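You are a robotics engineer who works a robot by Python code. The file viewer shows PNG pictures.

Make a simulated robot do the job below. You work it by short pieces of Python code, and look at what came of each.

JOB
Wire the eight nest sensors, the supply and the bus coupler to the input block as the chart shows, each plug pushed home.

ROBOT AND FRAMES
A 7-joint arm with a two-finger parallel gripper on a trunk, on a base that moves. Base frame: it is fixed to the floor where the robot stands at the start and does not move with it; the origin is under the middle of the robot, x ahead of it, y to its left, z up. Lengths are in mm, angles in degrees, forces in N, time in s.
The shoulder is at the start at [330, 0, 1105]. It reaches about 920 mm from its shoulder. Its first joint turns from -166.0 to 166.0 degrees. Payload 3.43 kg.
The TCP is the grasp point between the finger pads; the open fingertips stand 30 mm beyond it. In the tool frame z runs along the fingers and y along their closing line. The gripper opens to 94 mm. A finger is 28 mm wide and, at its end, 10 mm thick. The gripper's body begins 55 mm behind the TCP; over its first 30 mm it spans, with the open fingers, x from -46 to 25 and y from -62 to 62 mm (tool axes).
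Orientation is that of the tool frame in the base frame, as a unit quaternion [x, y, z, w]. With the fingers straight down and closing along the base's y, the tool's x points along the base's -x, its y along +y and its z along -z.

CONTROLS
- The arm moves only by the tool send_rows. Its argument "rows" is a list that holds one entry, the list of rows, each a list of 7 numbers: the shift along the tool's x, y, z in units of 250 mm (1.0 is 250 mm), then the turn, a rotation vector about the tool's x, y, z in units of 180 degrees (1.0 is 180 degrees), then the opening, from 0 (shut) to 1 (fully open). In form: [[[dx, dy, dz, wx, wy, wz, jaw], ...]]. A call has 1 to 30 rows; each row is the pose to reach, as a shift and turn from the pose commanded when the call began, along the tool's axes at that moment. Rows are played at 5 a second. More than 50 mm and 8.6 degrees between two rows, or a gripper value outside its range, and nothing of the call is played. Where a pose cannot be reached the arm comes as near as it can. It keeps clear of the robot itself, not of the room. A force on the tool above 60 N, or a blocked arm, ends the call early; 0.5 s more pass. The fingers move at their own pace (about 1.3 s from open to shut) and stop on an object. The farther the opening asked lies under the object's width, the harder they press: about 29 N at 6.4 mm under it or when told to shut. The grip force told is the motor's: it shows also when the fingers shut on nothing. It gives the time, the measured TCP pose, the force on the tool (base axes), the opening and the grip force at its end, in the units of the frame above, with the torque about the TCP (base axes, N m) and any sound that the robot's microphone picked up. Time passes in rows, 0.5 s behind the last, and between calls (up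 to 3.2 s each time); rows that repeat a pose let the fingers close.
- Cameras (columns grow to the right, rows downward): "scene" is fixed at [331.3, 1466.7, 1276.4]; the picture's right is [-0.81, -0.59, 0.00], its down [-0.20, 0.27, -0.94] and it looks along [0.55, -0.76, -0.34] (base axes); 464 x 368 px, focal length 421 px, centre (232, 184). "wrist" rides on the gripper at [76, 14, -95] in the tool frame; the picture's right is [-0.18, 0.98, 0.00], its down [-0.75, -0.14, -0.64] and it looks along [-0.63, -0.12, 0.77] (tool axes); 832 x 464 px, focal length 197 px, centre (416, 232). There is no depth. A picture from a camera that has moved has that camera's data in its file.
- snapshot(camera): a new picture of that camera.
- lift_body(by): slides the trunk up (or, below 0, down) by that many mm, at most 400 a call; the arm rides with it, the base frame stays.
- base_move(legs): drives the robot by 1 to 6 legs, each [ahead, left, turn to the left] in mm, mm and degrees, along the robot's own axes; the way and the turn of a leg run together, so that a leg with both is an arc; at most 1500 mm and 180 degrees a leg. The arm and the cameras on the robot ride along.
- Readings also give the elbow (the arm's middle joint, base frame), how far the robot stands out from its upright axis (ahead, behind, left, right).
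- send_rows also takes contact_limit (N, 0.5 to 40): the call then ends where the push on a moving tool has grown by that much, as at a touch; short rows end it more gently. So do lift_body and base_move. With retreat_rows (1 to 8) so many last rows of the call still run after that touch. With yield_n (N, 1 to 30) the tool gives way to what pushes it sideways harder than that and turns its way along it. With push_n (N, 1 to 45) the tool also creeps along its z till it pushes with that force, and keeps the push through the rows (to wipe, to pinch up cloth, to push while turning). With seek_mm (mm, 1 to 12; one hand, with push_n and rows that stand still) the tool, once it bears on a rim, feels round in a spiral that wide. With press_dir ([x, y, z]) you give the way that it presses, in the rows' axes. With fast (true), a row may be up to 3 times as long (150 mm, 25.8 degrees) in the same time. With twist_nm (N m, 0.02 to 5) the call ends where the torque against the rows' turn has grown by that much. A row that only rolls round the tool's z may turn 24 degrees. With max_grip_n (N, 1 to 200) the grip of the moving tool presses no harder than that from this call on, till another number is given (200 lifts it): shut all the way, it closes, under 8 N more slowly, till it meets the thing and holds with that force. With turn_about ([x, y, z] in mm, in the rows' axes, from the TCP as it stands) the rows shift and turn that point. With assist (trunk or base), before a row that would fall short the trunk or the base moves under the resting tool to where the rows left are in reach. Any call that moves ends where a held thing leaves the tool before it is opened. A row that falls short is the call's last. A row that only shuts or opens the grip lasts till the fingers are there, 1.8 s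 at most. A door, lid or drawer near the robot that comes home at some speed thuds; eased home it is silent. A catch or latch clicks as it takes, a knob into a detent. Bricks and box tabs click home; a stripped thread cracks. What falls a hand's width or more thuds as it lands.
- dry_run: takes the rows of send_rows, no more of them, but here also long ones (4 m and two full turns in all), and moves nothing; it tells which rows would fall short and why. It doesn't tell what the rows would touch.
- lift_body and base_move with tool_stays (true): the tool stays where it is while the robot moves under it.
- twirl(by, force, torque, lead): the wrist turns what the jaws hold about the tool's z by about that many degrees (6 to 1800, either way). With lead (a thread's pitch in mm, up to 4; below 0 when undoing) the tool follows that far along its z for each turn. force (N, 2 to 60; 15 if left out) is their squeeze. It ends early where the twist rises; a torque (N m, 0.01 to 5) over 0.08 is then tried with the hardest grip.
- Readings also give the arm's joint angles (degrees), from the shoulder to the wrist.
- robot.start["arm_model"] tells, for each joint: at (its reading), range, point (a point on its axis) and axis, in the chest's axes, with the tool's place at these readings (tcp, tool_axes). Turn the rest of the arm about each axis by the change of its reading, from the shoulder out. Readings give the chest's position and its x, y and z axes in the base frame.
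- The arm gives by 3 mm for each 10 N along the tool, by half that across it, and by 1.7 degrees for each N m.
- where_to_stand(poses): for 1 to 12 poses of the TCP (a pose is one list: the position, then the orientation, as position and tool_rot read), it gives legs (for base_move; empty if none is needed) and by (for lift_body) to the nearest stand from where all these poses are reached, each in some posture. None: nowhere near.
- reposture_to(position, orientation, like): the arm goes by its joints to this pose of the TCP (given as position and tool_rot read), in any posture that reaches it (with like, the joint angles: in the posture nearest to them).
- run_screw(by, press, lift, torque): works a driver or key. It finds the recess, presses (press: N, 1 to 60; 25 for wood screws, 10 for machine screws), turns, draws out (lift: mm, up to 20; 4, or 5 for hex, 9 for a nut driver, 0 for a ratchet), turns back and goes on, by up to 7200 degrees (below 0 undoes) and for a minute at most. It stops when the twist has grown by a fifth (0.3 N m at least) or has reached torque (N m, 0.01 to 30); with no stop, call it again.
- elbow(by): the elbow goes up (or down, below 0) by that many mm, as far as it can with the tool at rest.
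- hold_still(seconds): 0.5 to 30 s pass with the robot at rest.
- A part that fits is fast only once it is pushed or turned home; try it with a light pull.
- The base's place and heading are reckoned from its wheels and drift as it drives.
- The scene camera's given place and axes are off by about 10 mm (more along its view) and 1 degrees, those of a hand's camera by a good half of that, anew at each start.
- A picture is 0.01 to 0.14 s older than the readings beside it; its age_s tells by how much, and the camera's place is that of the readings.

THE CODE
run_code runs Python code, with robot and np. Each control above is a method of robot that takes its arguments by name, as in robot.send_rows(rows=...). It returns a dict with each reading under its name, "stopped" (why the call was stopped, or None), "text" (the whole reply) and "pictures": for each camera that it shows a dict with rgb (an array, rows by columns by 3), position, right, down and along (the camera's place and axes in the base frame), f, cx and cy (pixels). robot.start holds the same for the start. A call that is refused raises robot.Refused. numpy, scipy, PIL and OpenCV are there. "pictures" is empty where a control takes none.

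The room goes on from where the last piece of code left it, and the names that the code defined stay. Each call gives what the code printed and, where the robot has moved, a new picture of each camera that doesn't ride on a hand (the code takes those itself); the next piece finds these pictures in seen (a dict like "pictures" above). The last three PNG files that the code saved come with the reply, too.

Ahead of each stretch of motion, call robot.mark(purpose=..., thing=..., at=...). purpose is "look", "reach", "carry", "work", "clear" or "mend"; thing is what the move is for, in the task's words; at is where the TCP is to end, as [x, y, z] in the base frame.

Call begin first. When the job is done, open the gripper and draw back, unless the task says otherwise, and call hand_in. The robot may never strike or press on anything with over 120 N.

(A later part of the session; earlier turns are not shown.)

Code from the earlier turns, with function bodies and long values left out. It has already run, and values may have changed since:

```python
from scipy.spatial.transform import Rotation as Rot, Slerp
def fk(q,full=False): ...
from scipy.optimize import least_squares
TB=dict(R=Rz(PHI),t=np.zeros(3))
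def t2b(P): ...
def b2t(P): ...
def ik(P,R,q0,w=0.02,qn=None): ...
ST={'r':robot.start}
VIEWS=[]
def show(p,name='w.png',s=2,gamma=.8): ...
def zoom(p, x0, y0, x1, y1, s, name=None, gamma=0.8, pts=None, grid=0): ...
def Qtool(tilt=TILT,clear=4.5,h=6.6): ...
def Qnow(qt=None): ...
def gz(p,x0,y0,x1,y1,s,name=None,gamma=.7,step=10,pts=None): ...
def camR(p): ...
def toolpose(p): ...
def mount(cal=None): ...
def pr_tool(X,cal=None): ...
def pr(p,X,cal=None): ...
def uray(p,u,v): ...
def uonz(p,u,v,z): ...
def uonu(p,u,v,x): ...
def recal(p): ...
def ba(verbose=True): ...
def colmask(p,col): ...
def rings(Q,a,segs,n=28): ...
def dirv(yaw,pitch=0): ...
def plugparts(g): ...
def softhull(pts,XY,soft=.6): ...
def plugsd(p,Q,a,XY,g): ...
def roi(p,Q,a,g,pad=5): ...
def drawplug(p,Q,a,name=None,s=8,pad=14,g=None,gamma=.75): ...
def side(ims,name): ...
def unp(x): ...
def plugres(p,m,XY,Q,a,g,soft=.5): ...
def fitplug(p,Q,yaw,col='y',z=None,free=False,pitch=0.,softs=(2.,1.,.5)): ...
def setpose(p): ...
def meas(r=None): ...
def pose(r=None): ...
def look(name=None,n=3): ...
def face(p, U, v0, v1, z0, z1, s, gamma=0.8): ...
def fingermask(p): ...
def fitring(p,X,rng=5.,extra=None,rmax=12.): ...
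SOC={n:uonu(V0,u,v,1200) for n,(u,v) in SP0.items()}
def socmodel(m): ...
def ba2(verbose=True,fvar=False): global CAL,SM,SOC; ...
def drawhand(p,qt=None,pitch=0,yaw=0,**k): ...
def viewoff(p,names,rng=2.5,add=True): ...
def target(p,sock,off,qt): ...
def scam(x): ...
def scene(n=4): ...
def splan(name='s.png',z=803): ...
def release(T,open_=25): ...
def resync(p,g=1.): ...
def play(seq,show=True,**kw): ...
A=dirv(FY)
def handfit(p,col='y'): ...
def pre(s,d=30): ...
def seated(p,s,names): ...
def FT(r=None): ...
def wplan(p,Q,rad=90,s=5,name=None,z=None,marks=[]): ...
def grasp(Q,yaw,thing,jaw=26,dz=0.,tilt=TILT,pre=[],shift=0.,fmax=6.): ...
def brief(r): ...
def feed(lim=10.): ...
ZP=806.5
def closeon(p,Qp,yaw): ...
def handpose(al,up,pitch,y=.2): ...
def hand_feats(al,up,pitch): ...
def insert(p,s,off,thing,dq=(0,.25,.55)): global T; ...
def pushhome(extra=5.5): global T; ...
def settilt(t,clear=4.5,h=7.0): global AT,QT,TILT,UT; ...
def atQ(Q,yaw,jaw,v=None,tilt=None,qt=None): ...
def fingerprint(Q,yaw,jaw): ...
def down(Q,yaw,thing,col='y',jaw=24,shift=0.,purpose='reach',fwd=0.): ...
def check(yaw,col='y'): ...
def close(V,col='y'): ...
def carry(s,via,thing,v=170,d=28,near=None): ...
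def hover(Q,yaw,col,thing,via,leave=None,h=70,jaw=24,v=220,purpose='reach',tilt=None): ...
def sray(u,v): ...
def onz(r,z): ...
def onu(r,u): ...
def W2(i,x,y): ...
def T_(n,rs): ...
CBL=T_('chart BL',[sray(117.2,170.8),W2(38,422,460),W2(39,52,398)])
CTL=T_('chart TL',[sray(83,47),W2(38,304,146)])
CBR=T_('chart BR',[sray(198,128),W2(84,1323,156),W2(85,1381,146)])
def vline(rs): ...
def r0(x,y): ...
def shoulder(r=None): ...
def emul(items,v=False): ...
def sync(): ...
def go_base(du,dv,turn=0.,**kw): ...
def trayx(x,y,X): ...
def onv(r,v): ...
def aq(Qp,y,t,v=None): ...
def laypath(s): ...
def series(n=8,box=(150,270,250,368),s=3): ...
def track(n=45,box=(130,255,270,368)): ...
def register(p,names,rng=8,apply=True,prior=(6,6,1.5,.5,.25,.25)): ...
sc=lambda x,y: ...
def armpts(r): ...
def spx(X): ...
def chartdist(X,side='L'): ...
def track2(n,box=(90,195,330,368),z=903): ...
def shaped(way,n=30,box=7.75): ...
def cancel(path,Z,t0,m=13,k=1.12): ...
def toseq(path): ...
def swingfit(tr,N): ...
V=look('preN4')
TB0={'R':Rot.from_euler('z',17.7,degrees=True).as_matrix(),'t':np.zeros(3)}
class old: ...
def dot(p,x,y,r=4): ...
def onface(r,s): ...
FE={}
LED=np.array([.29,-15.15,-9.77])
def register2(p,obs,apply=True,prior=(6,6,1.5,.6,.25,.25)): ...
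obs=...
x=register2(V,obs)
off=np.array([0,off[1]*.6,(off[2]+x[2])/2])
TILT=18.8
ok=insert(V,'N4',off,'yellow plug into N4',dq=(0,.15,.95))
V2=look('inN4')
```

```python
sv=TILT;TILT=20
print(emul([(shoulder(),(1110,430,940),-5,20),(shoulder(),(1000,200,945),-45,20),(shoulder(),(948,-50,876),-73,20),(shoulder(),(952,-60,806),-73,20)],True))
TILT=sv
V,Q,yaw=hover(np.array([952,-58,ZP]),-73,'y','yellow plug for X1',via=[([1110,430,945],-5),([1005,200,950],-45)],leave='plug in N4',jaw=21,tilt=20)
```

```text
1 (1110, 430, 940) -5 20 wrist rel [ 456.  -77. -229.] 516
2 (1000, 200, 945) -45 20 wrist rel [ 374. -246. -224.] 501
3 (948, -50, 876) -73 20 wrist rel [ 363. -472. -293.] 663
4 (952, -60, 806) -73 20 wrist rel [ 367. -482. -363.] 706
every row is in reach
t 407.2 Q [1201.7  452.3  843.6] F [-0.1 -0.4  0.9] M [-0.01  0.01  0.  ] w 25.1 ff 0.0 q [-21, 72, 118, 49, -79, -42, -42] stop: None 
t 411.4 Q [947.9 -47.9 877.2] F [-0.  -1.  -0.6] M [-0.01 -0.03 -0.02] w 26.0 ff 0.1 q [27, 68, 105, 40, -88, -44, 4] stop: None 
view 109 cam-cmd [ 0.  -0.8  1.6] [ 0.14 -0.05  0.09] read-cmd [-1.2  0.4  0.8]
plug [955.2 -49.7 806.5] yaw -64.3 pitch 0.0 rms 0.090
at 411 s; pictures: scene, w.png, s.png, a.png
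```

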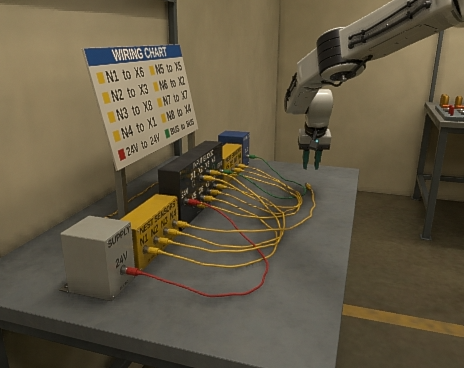

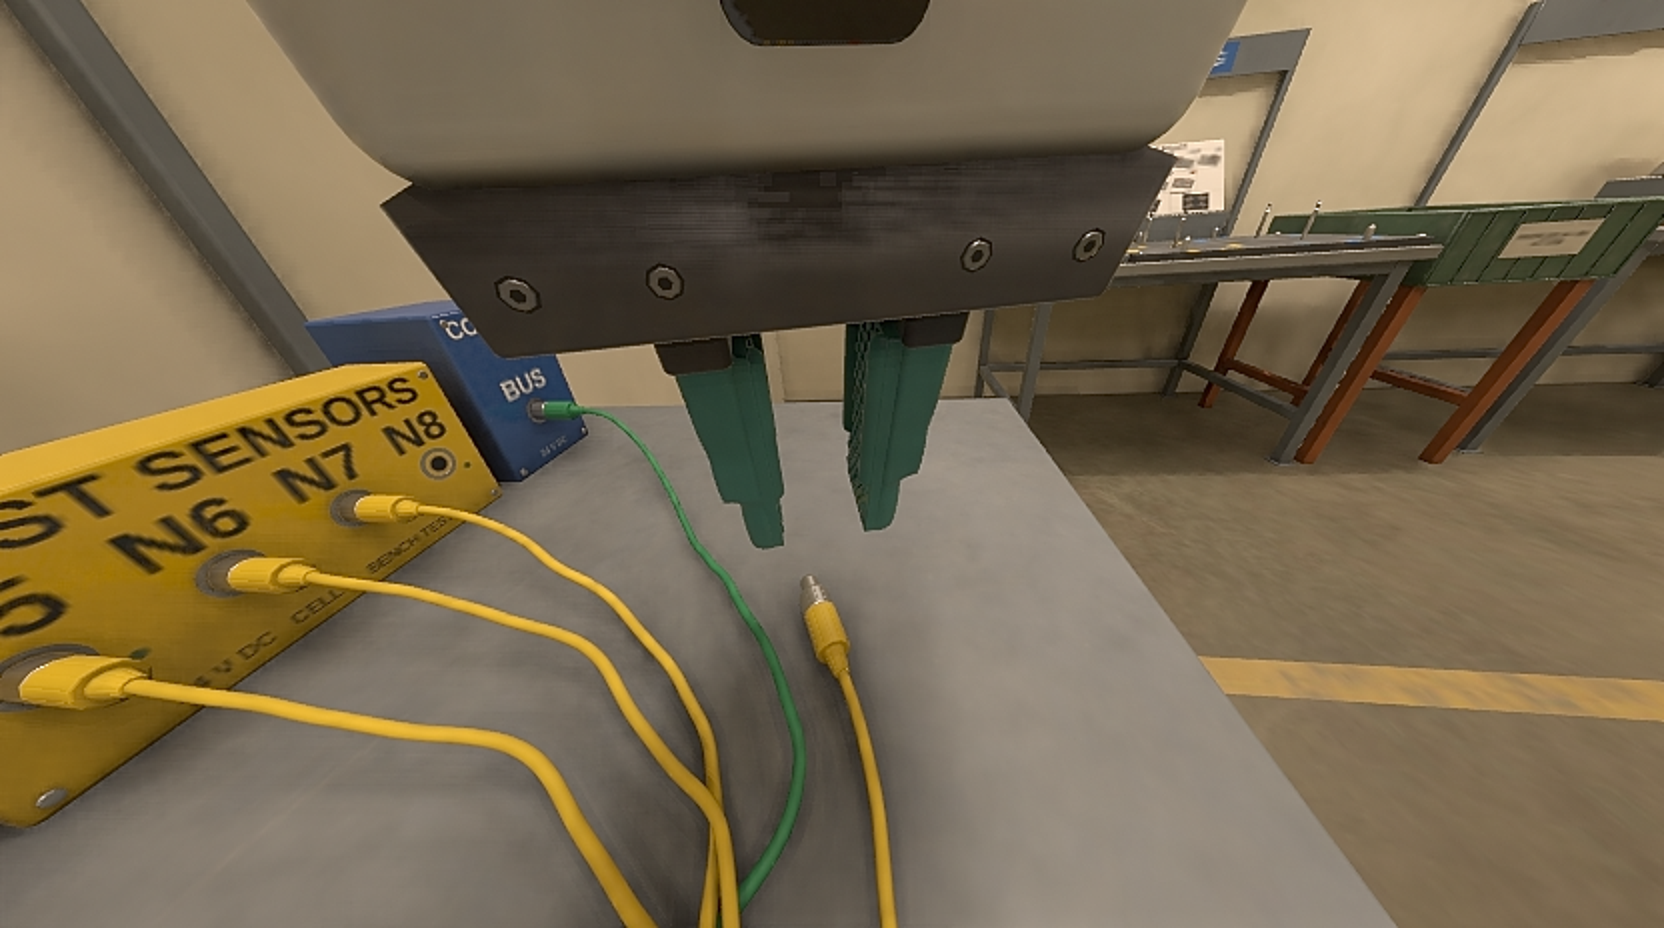

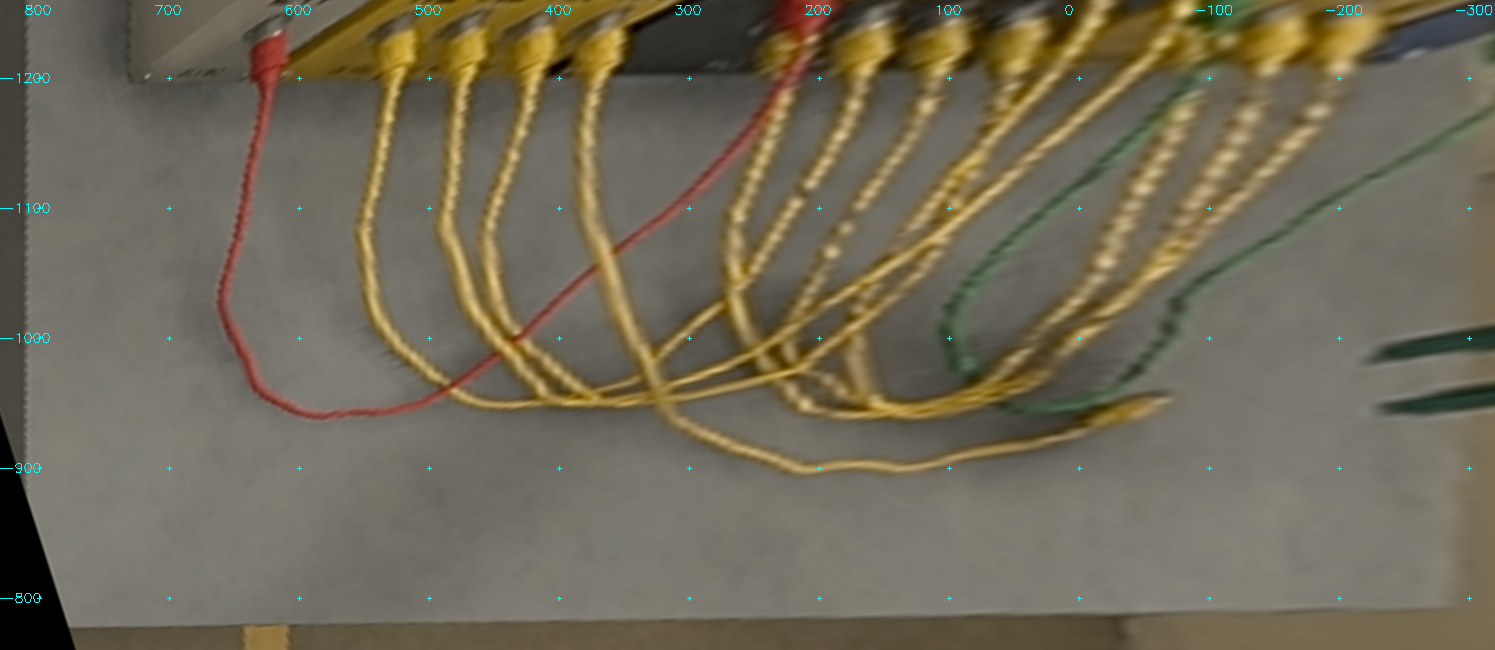

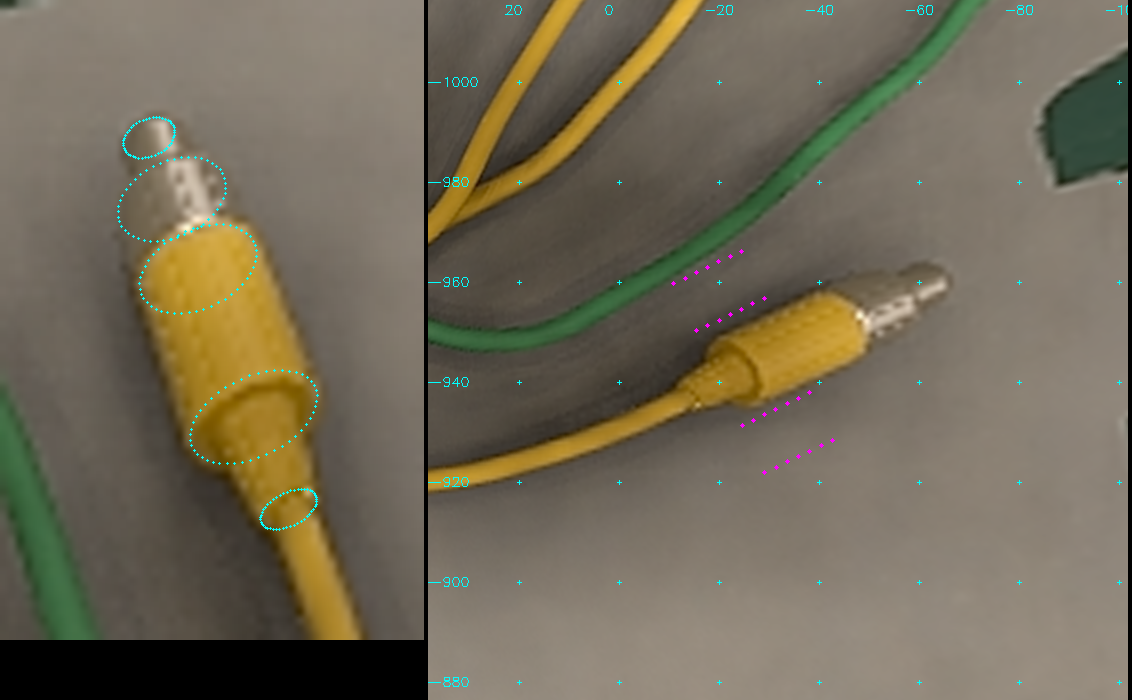

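```python
V=down(Q,yaw,'yellow plug for X1','y',jaw=20,shift=-.6)
ok=False
if V['fit'][2]<8: ok,Wg=close(V);print(ok)
```

```text
t 413.2 Q [956.1 -49.2 807. ] F [-1.7  3.3  5.7] M [0.15 0.   0.09] w 20.3 ff 0.1 q [41, 59, 95, 12, -94, -39, 14] stop: None {'mean force': [-2.91, 2.54, 6.13]}
view 110 cam-cmd [1.7 0.1 2.1] [ 0.21  0.4  -0.1 ] read-cmd [1.8 0.7 1.7]
plug [955.1 -48.5 807.4] yaw -64.3 pitch 0.0 rms 0.089
Fz 6.1  plug along -1.6 left -0.3 dyaw 0.1
t 414.5 Q [955.1 -49.2 806.9] F [2.6 0.1 4.6] M [ 0.03 -0.11 -0.01] w 13.8 ff 29.4 q [38, 59, 97, 16, -92, -38, 10] stop: None {'mean force': [2.49, 0.67, 3.88]}
view 111 cam-cmd [ 2.1 -1.1  0.6] [-0.29 -0.06 -0.12] read-cmd [ 1.5 -0.4  0.7]
True
at 415 s; pictures: scene, g.png
```

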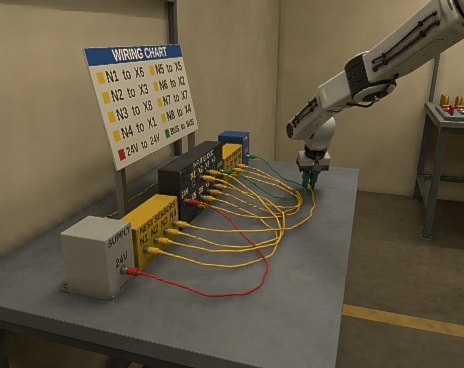

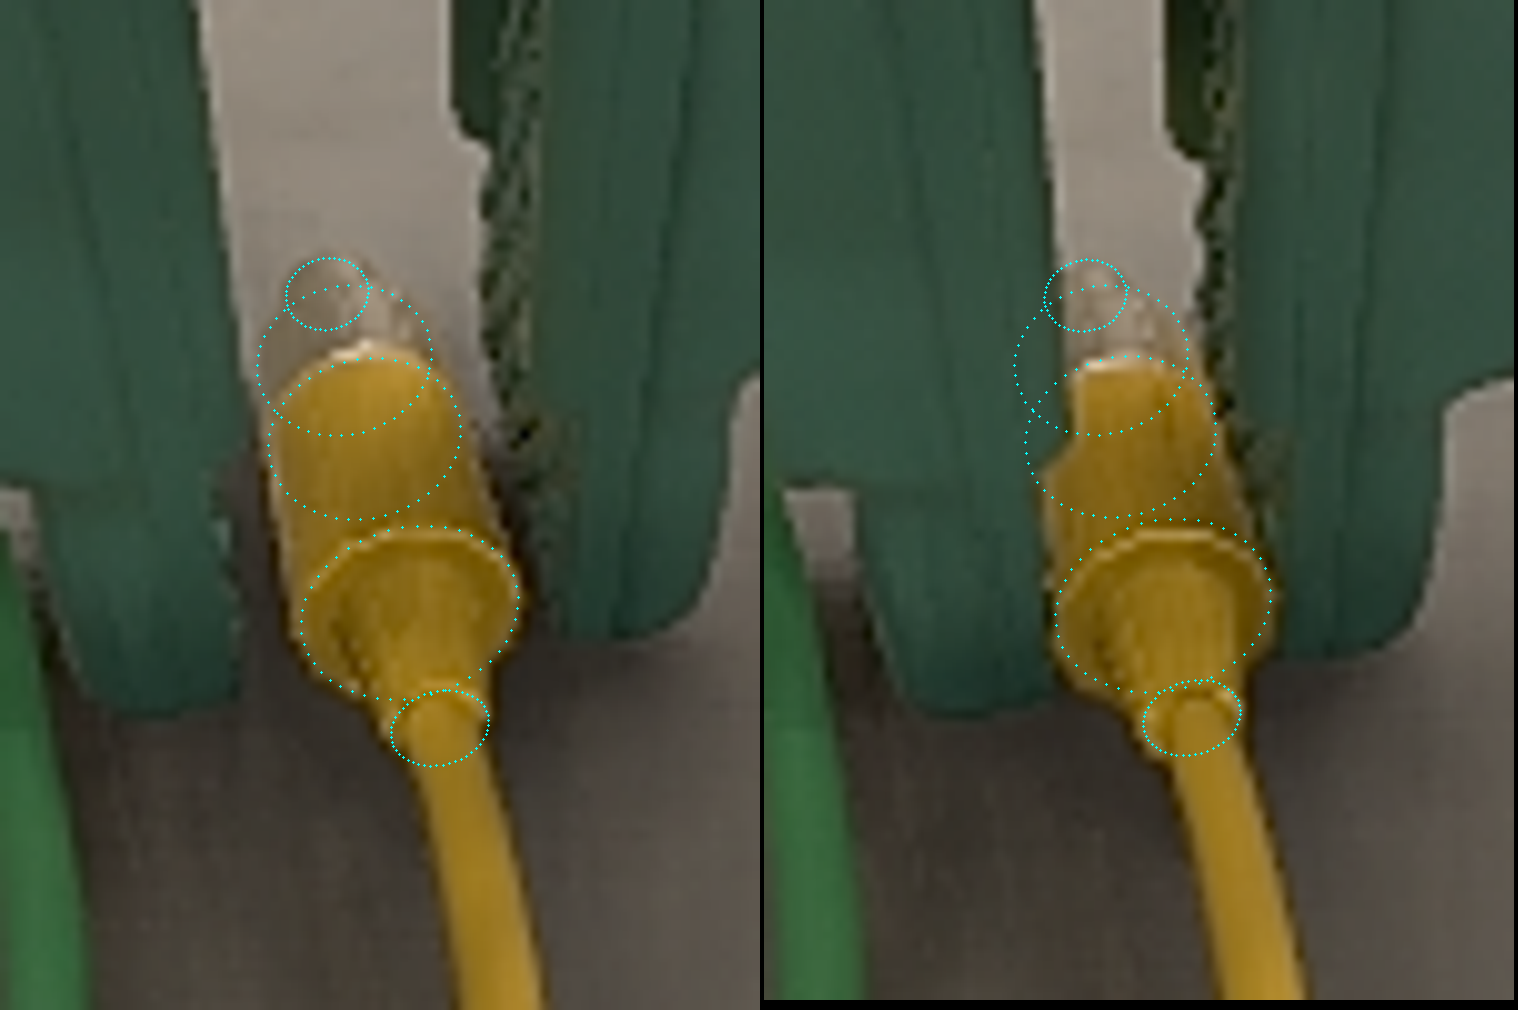

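```python
V,off=carry('X1',[([954,-42,858],-63),([975,100,930],-44),([1055,270,950],-14)],'yellow plug for X1',near=['X1','X4','N8'])
print(off)
```

```text
t 418.5 Q [1177.2  320.9  903.6] F [0.  0.  0.2] M [-0.03  0.02  0.01] w 13.8 ff 29.1 q [-10, 79, 119, 58, -76, -49, -62] stop: None 
view 112 cam-cmd [ 1.6 -1.6 -0.2] [ 0.03  0.29 -0.11] read-cmd [ 1.6 -1.  -0.6]
   X1 [ 0.  -2.   0.9] 0.11;   X4 [ 0.  -1.6  0.7] 0.1;   N8 [ 0.  -2.1  0.8] 0.24;
[ 0.         -1.99095097  0.78576314]
at 419 s; pictures: scene, w.png, s.png, a.png
```

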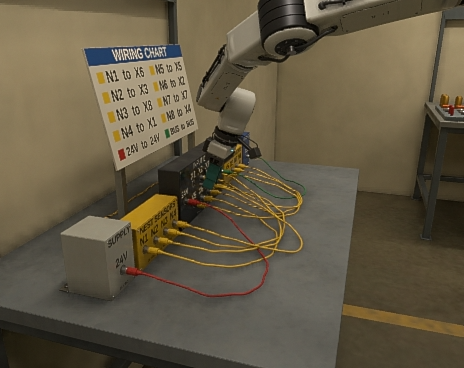

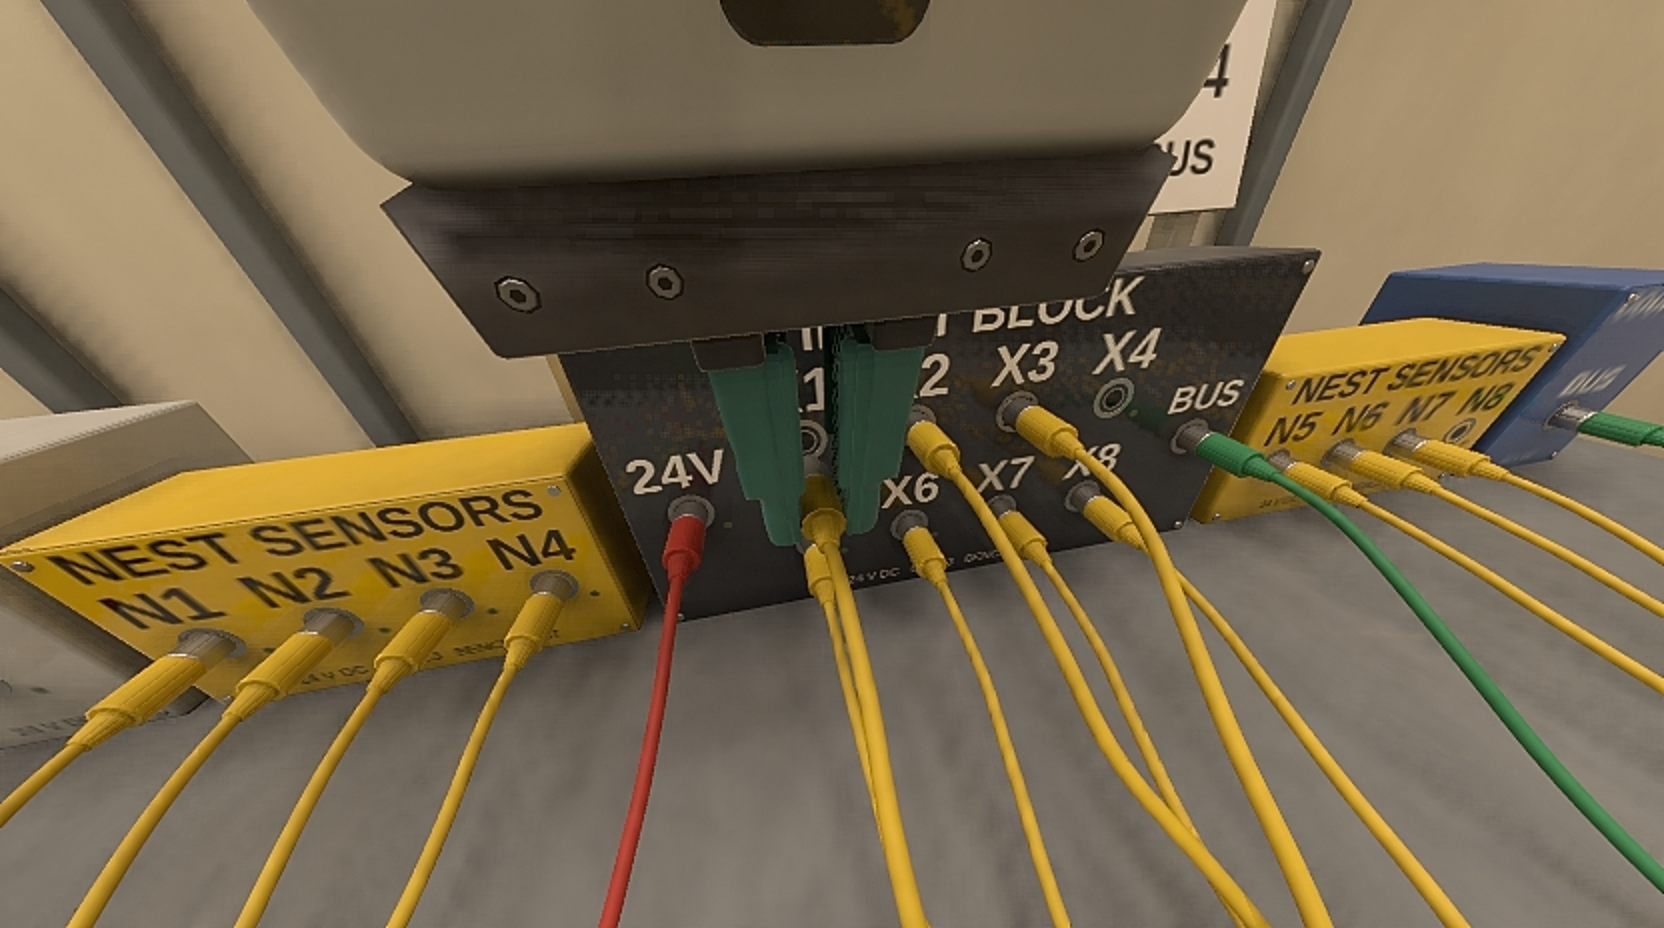

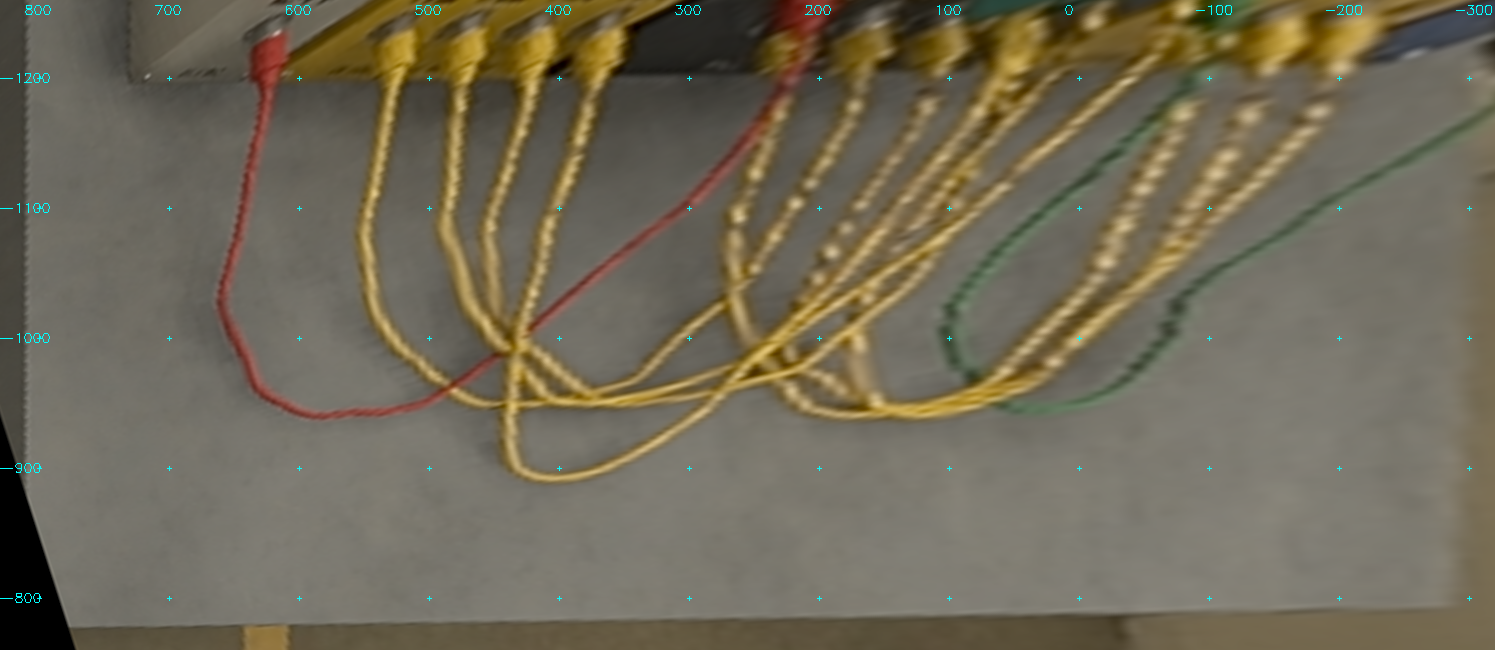

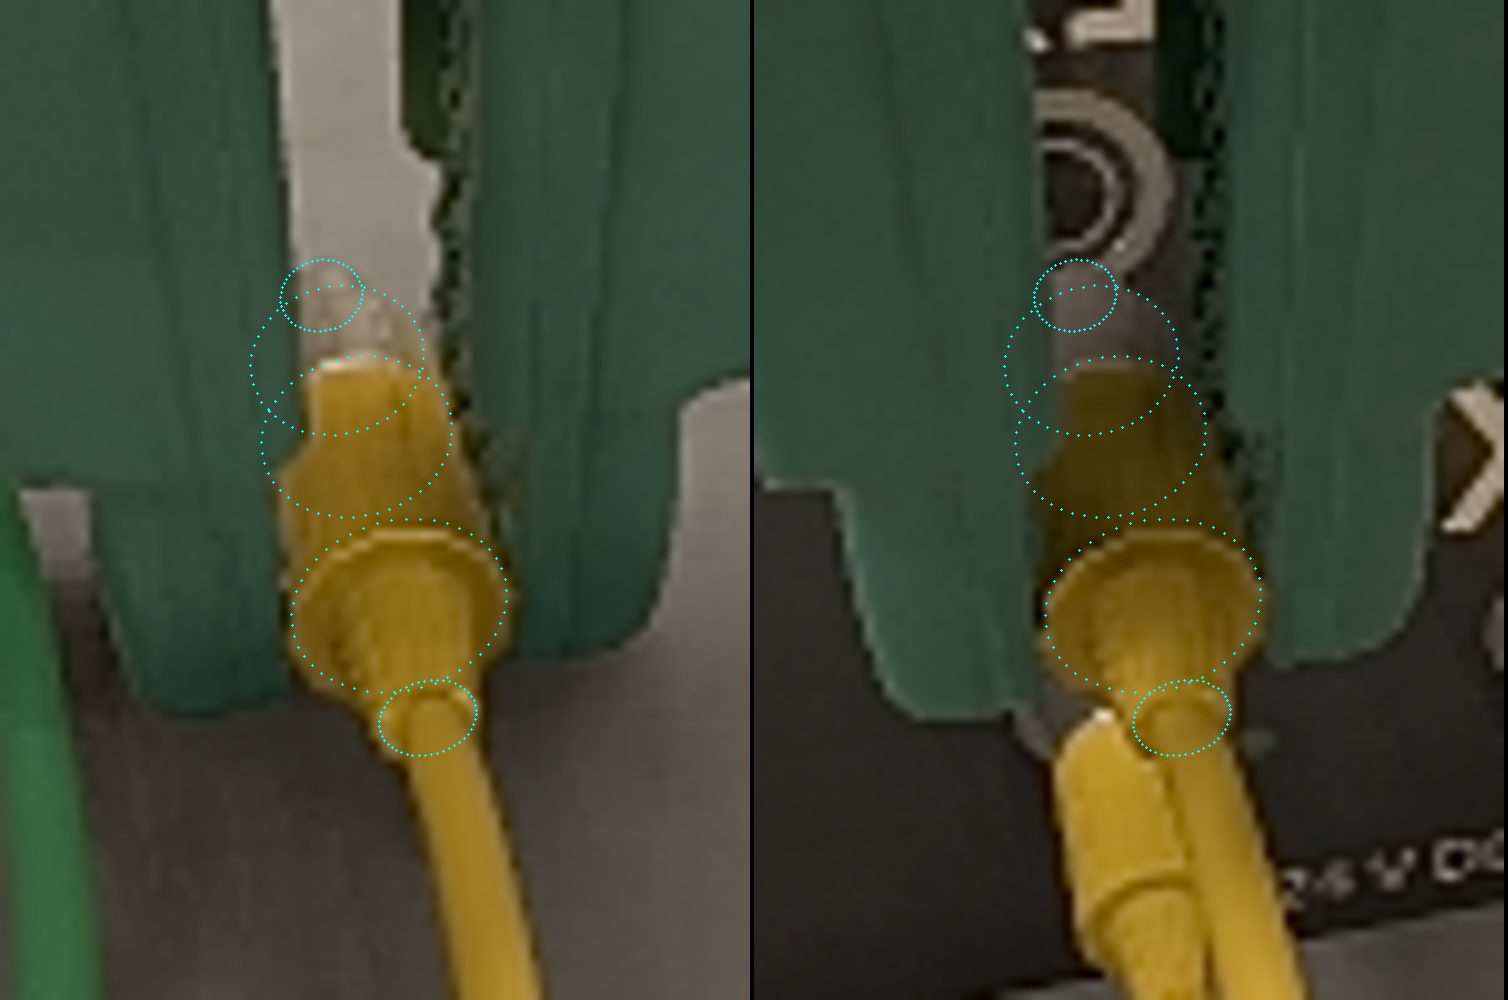

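```python
ok=insert(V,'X1',off,'yellow plug into X1',dq=(-.8,-.05,.3));print(ok)
V2=look('inX1');show(V2);splan();seated(V2,'X1',['X4'])
print(ST['r']['text'])
```

```text
T [1203.9  321.5  904.8]
t 420.2 Q [1194.   320.7  903.9] F [ 0.3 -0.5  1.5] M [ 0.03 -0.05  0.01] w 13.8 ff 28.4 q [-9, 78, 117, 53, -77, -49, -58] stop: stopped in row 5: the force on the tool chang 
depth -9.9
ON RIM
False
view 113 cam-cmd [ 1.2  0.  -2.5] [-0.26 -0.46 -0.08] read-cmd [ 0.  -0.4 -1.1]
   X4 [ 0.  -1.1 -1.3] 0.11;
seat offset along,left,up [8.6 0.2 0.4]
time_s: 420.2
position: [1009.4, 669.4, 929.7]
tool_rot: [-0.168, 0.97, 0.028, 0.175]
force: [0.5, -0.4, 1.5]
ft_torque: [0.04, -0.04, 0.01]
width: 13.8
finger_force: 28.4
joint angles: [-8.6, 78.0, 116.9, 53.4, -76.8, -48.6, -58.3]
elbow: [703.0, 795.3, 1291.9]
joints allow a turn about the tool's z of: [230.0, -120.0]
trunk travel left (down, up): [-584.0, 26.0]
robot x, y, heading: [55.2, 555.8, 18.7]
stands out: [969.0, 450.0, 333.0, 301.0]
chest position: [369.6, 661.0, 1389.1]
chest axes: [[0.9476, 0.3196, -0.0002], [-0.3196, 0.9476, 0.0], [0.0002, 0.0001, 1.0]]
stopped in row 5: the force on the tool changed by as much as was asked; the commanded pose now lies on the row's line, as far along as the tool got
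at 420 s; pictures: scene, w.png, s.png
```

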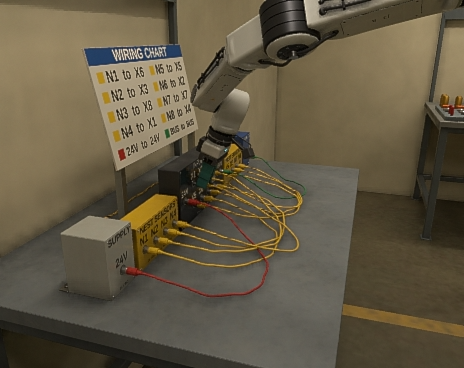

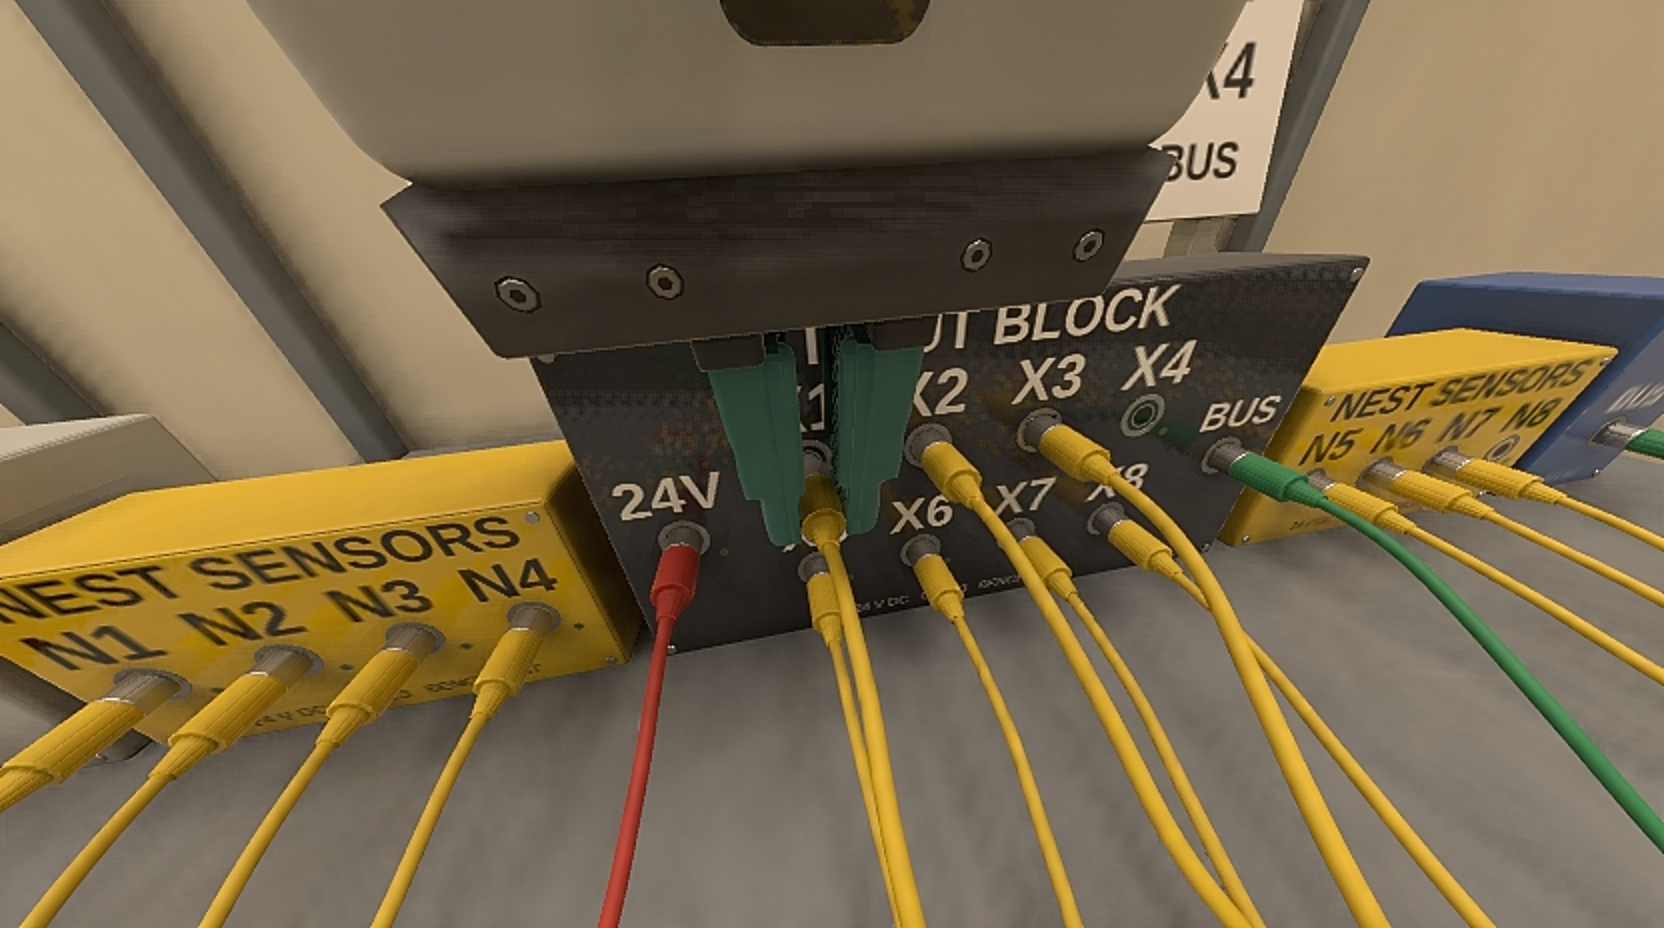

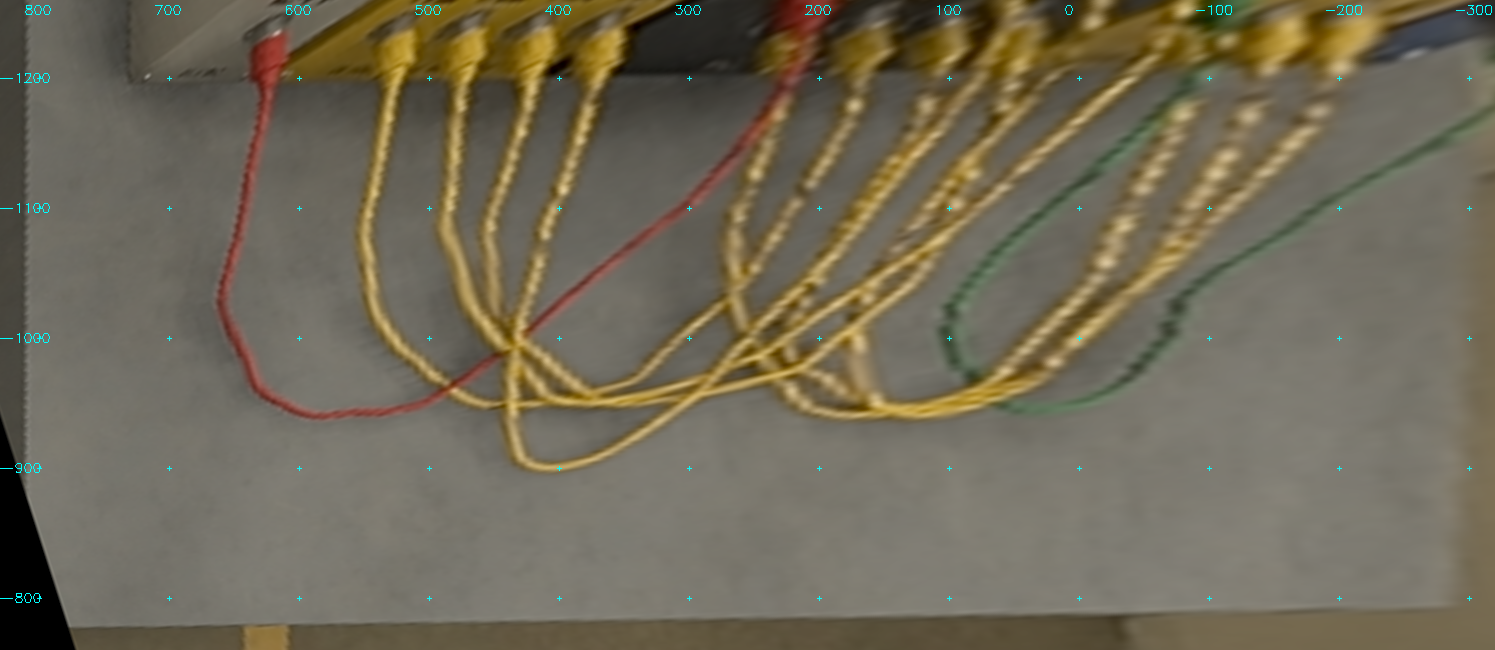

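```python
ok=False
if feed(): ok=pushhome()
print(ok)
V2=look('inX1');show(V2);seated(V2,'X1',['X4'])
```

```text
t 421.6 Q [1199.6  322.1  904.3] F [-8.5  1.6  2.5] M [0.04 0.15 0.07] w 13.8 ff 28.9 q [-8, 77, 116, 51, -78, -49, -56] stop: None 
depth -4.3
t 422.8 Q [1205.7  321.2  904.4] F [-12.5  -0.2   4.2] M [0.02 0.24 0.05] w 13.8 ff 29.5 q [-8, 77, 115, 49, -79, -49, -53] stop: None {'heard': 'snap'}
t 423.4 Q [1205.7  321.2  904.4] F [ 1.8 -1.5 -0.6] M [-0.02 -0.   -0.04] w 13.8 ff 29.3 q [-8, 77, 115, 50, -78, -49, -55] stop: None {'mean force': [2.53, -0.87, -0.08]}
True
view 114 cam-cmd [ 2.1  0.1 -1.1] [-0.3  -0.24 -0.16] read-cmd [ 2.6 -0.3 -1. ]
   X4 [ 0.  -0.8  0.3] 0.16;
seat offset along,left,up [-1.4  0.2  0.4]
at 423 s; pictures: scene, w.png
```

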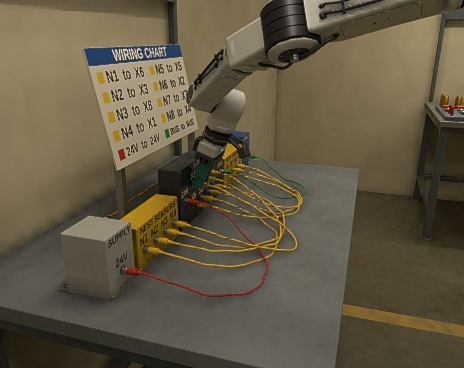

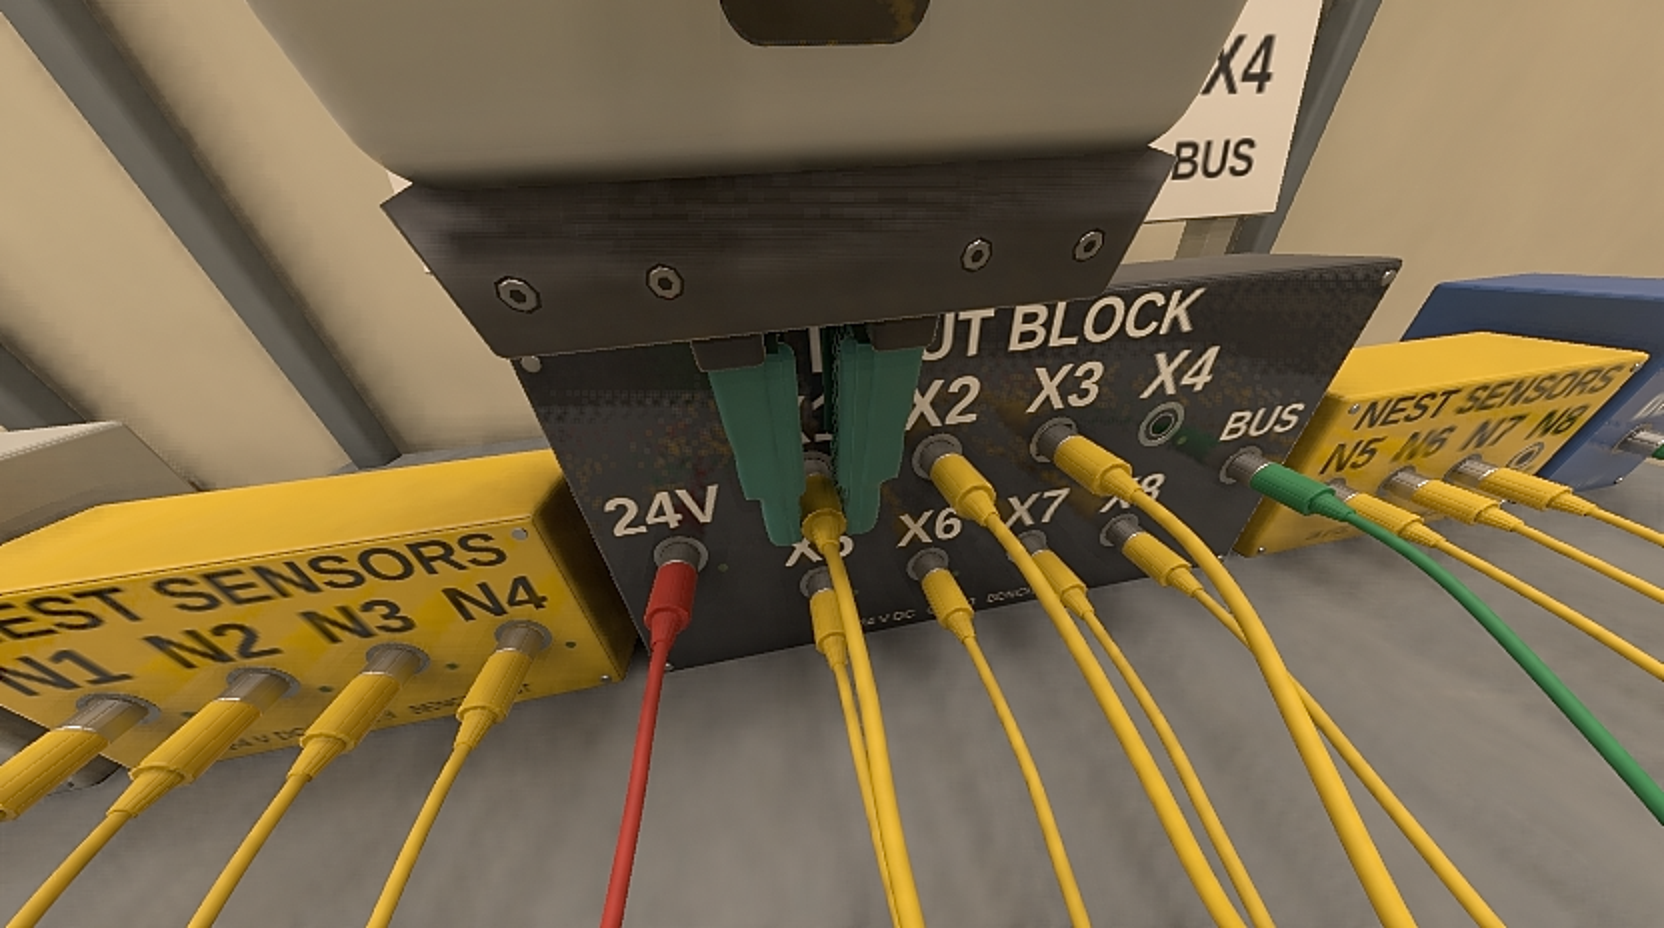

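```python
CTR=CBR+CTL-CBL
def chartd(X):
    e1=CBR-CBL;e2=CTL-CBL;M=np.c_[e1,e2];ab=np.clip(np.linalg.lstsq(M,X-CBL,rcond=None)[0],0,1)
    return min(np.linalg.norm(X-CBL-M@ab)-4,np.linalg.norm(X-np.array([1340,29,np.clip(X[2],800,1000)]))-14)
def clearance(pts,axs):
    w=pts[5];f=axs[4]*np.sign(axs[4]@(w-pts[4]));ax=axs[5]
    d={'plate':min(chartd(w-ax*75-f*s)-35 for s in range(0,220,20)),'hub':min(chartd(w+ax*s)-35 for s in(-40,0,25)),
       'fore':min(chartd(w-f*s)-50 for s in range(140,320,20)),'elbow':chartd(pts[3])-90,'j7':chartd(pts[6])-45}
    return {k:round(v) for k,v in d.items()}
def simulate(items,q=None,v=True):
    q=np.array(ST['r']['joint angles']) if q is None else q;P0,R0_=fk(q)
    for sh,Qp,y,t in items:
        P,R,_=atQ(np.array(Qp,float)-sh,y,0,tilt=t);sl=Slerp([0,1],Rot.from_matrix([R0_,R]))
        for s in np.linspace(0,1,9)[1:]: q,e=ik(P0+(P-P0)*s,sl(s).as_matrix(),q,w=.2)
        P0,R0_=P,R;_,_,pts,axs=fk(q,True)
        if v: print(Qp,q.round(),round(e),'elbow',(pts[3]+sh).round(),clearance(pts+sh,axs))
    return q
SH0=shoulder();print(SH0)
settilt(16)
try:
    F3=np.array([865,-390,1215.]);F3h=F3+[0,0,171];S1=np.r_[SH0[:2],1215]
    go=[(SH0,(1110,350,985),-3,18),(SH0,(990,540,1010),-20,16),(S1,(990,540,1010),-20,16),(F3,(1420,-270,960),-75,16),(F3,(1449,-205,872),-88,16),(F3,(1449,-195,806),-88,16),
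        (F3,(1445,-235,860),-88,17),(F3,(1422,-340,1000),-78,32),(F3,(1415,-370,1200),-40,58),(F3,(1420,-355,1389),-5,74)]
    print(emul(go));simulate(go)
    for W3 in [(570,-130,1386),(540,-100,1386)]:
      for y1,y2,t1 in[(35,15,70),(20,0,70),(45,25,60)]:
        back=[(W3,(1090,200,1570),12,73),(W3,(895,490,1535),y1,t1),(W3,(890,470,1470),y1,t1),(W3,(885,240,1385),y2,60),(W3,(880,0,1200),-15,42),(W3,(865,-200,1000),-45,24),(W3,(875,-280,885),-55,16),(W3,(1080,-150,880),-12,16)]
        print(W3,y1,y2,t1,emul(go[1:]+back))
finally: settilt(20)
```

```text
[ 556.79645024  515.28424345 1388.6       ]
every row is in reach
(1110, 350, 985) [-21.  91. 118.  86. -74. -55. -71.] 0 elbow [ 915.  618. 1375.] {'plate': 238, 'hub': 267, 'fore': 351, 'elbow': 398, 'j7': 256}
(990, 540, 1010) [-53. 103. 126. 114. -73. -40. -48.] 0 elbow [ 801.  790. 1451.] {'plate': 360, 'hub': 386, 'fore': 496, 'elbow': 582, 'j7': 373}
(990, 540, 1010) [ -64.  120.  109.  120. -101.  -46.  -31.] 0 elbow [ 731.  793. 1393.] {'plate': 375, 'hub': 393, 'fore': 516, 'elbow': 631, 'j7': 373}
(1420, -270, 960) [ -59.   95.  106.   74. -114.  -69.   66.] 0 elbow [1087.  -92. 1238.] {'plate': 59, 'hub': 109, 'fore': 132, 'elbow': 205, 'j7': 158}
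(1449, -205, 872) [ -51.   84.  108.   47. -115.  -75.   98.] 0 elbow [1123. -126. 1168.] {'plate': 12, 'hub': 79, 'fore': 80, 'elbow': 171, 'j7': 123}
(1449, -195, 806) [ -48.   78.  109.   37. -115.  -72.  104.] 0 elbow [1131. -145. 1126.] {'plate': 12, 'hub': 81, 'fore': 78, 'elbow': 167, 'j7': 125}
(1445, -235, 860) [ -51.   84.  108.   51. -114.  -72.   94.] 0 elbow [1122. -125. 1162.] {'plate': 32, 'hub': 98, 'fore': 95, 'elbow': 171, 'j7': 145}
(1422, -340, 1000) [ -60.   90.   99.   77. -122.  -67.   69.] 0 elbow [1082.  -87. 1209.] {'plate': 74, 'hub': 124, 'fore': 136, 'elbow': 203, 'j7': 185}
(1415, -370, 1200) [ -77.  103.   89.  108. -119.  -31.   19.] 0 elbow [ 982.  -46. 1300.] {'plate': 152, 'hub': 187, 'fore': 247, 'elbow': 311, 'j7': 229}
(1420, -355, 1389) [-80. 124.  65. 114. -71. -44. -64.] 0 elbow [ 953. -103. 1436.] {'plate': 369, 'hub': 380, 'fore': 356, 'elbow': 383, 'j7': 342}
(570, -130, 1386) 35 15 70 would fall short: row 14, 15, 16, 17 (row 14: the arm would meet the robot's body; short by 167.0 mm and 21.0 degrees; another posture of the arm reaches the last pose; w
(570, -130, 1386) 20 0 70 would fall short: row 14, 15, 16, 17 (row 14: the arm would meet the robot's body; short by 125.0 mm and 10.0 degrees; another posture of the arm reaches the last pose; w
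(570, -130, 1386) 45 25 60 would fall short: row 13, 14, 15, 16, 17 (row 13: the arm would meet the robot's body; short by 34.0 mm and 3.0 degrees; another posture of the arm reaches the last pose;
(540, -100, 1386) 35 15 70 would fall short: row 13, 14, 15, 16, 17 (row 13: the arm would meet the robot's body; short by 33.0 mm and 3.0 degrees; another posture of the arm reaches the last pose;
(540, -100, 1386) 20 0 70 would fall short: row 14, 15, 16, 17 (row 14: the arm would meet the robot's body; short by 166.0 mm and 14.0 degrees; another posture of the arm reaches the last pose; w
(540, -100, 1386) 45 25 60 would fall short: row 13, 14, 15, 16, 17 (row 13: the arm would meet the robot's body; short by 106.0 mm and 9.0 degrees; another posture of the arm reaches the last pose
at 423 s; pictures: scene
```

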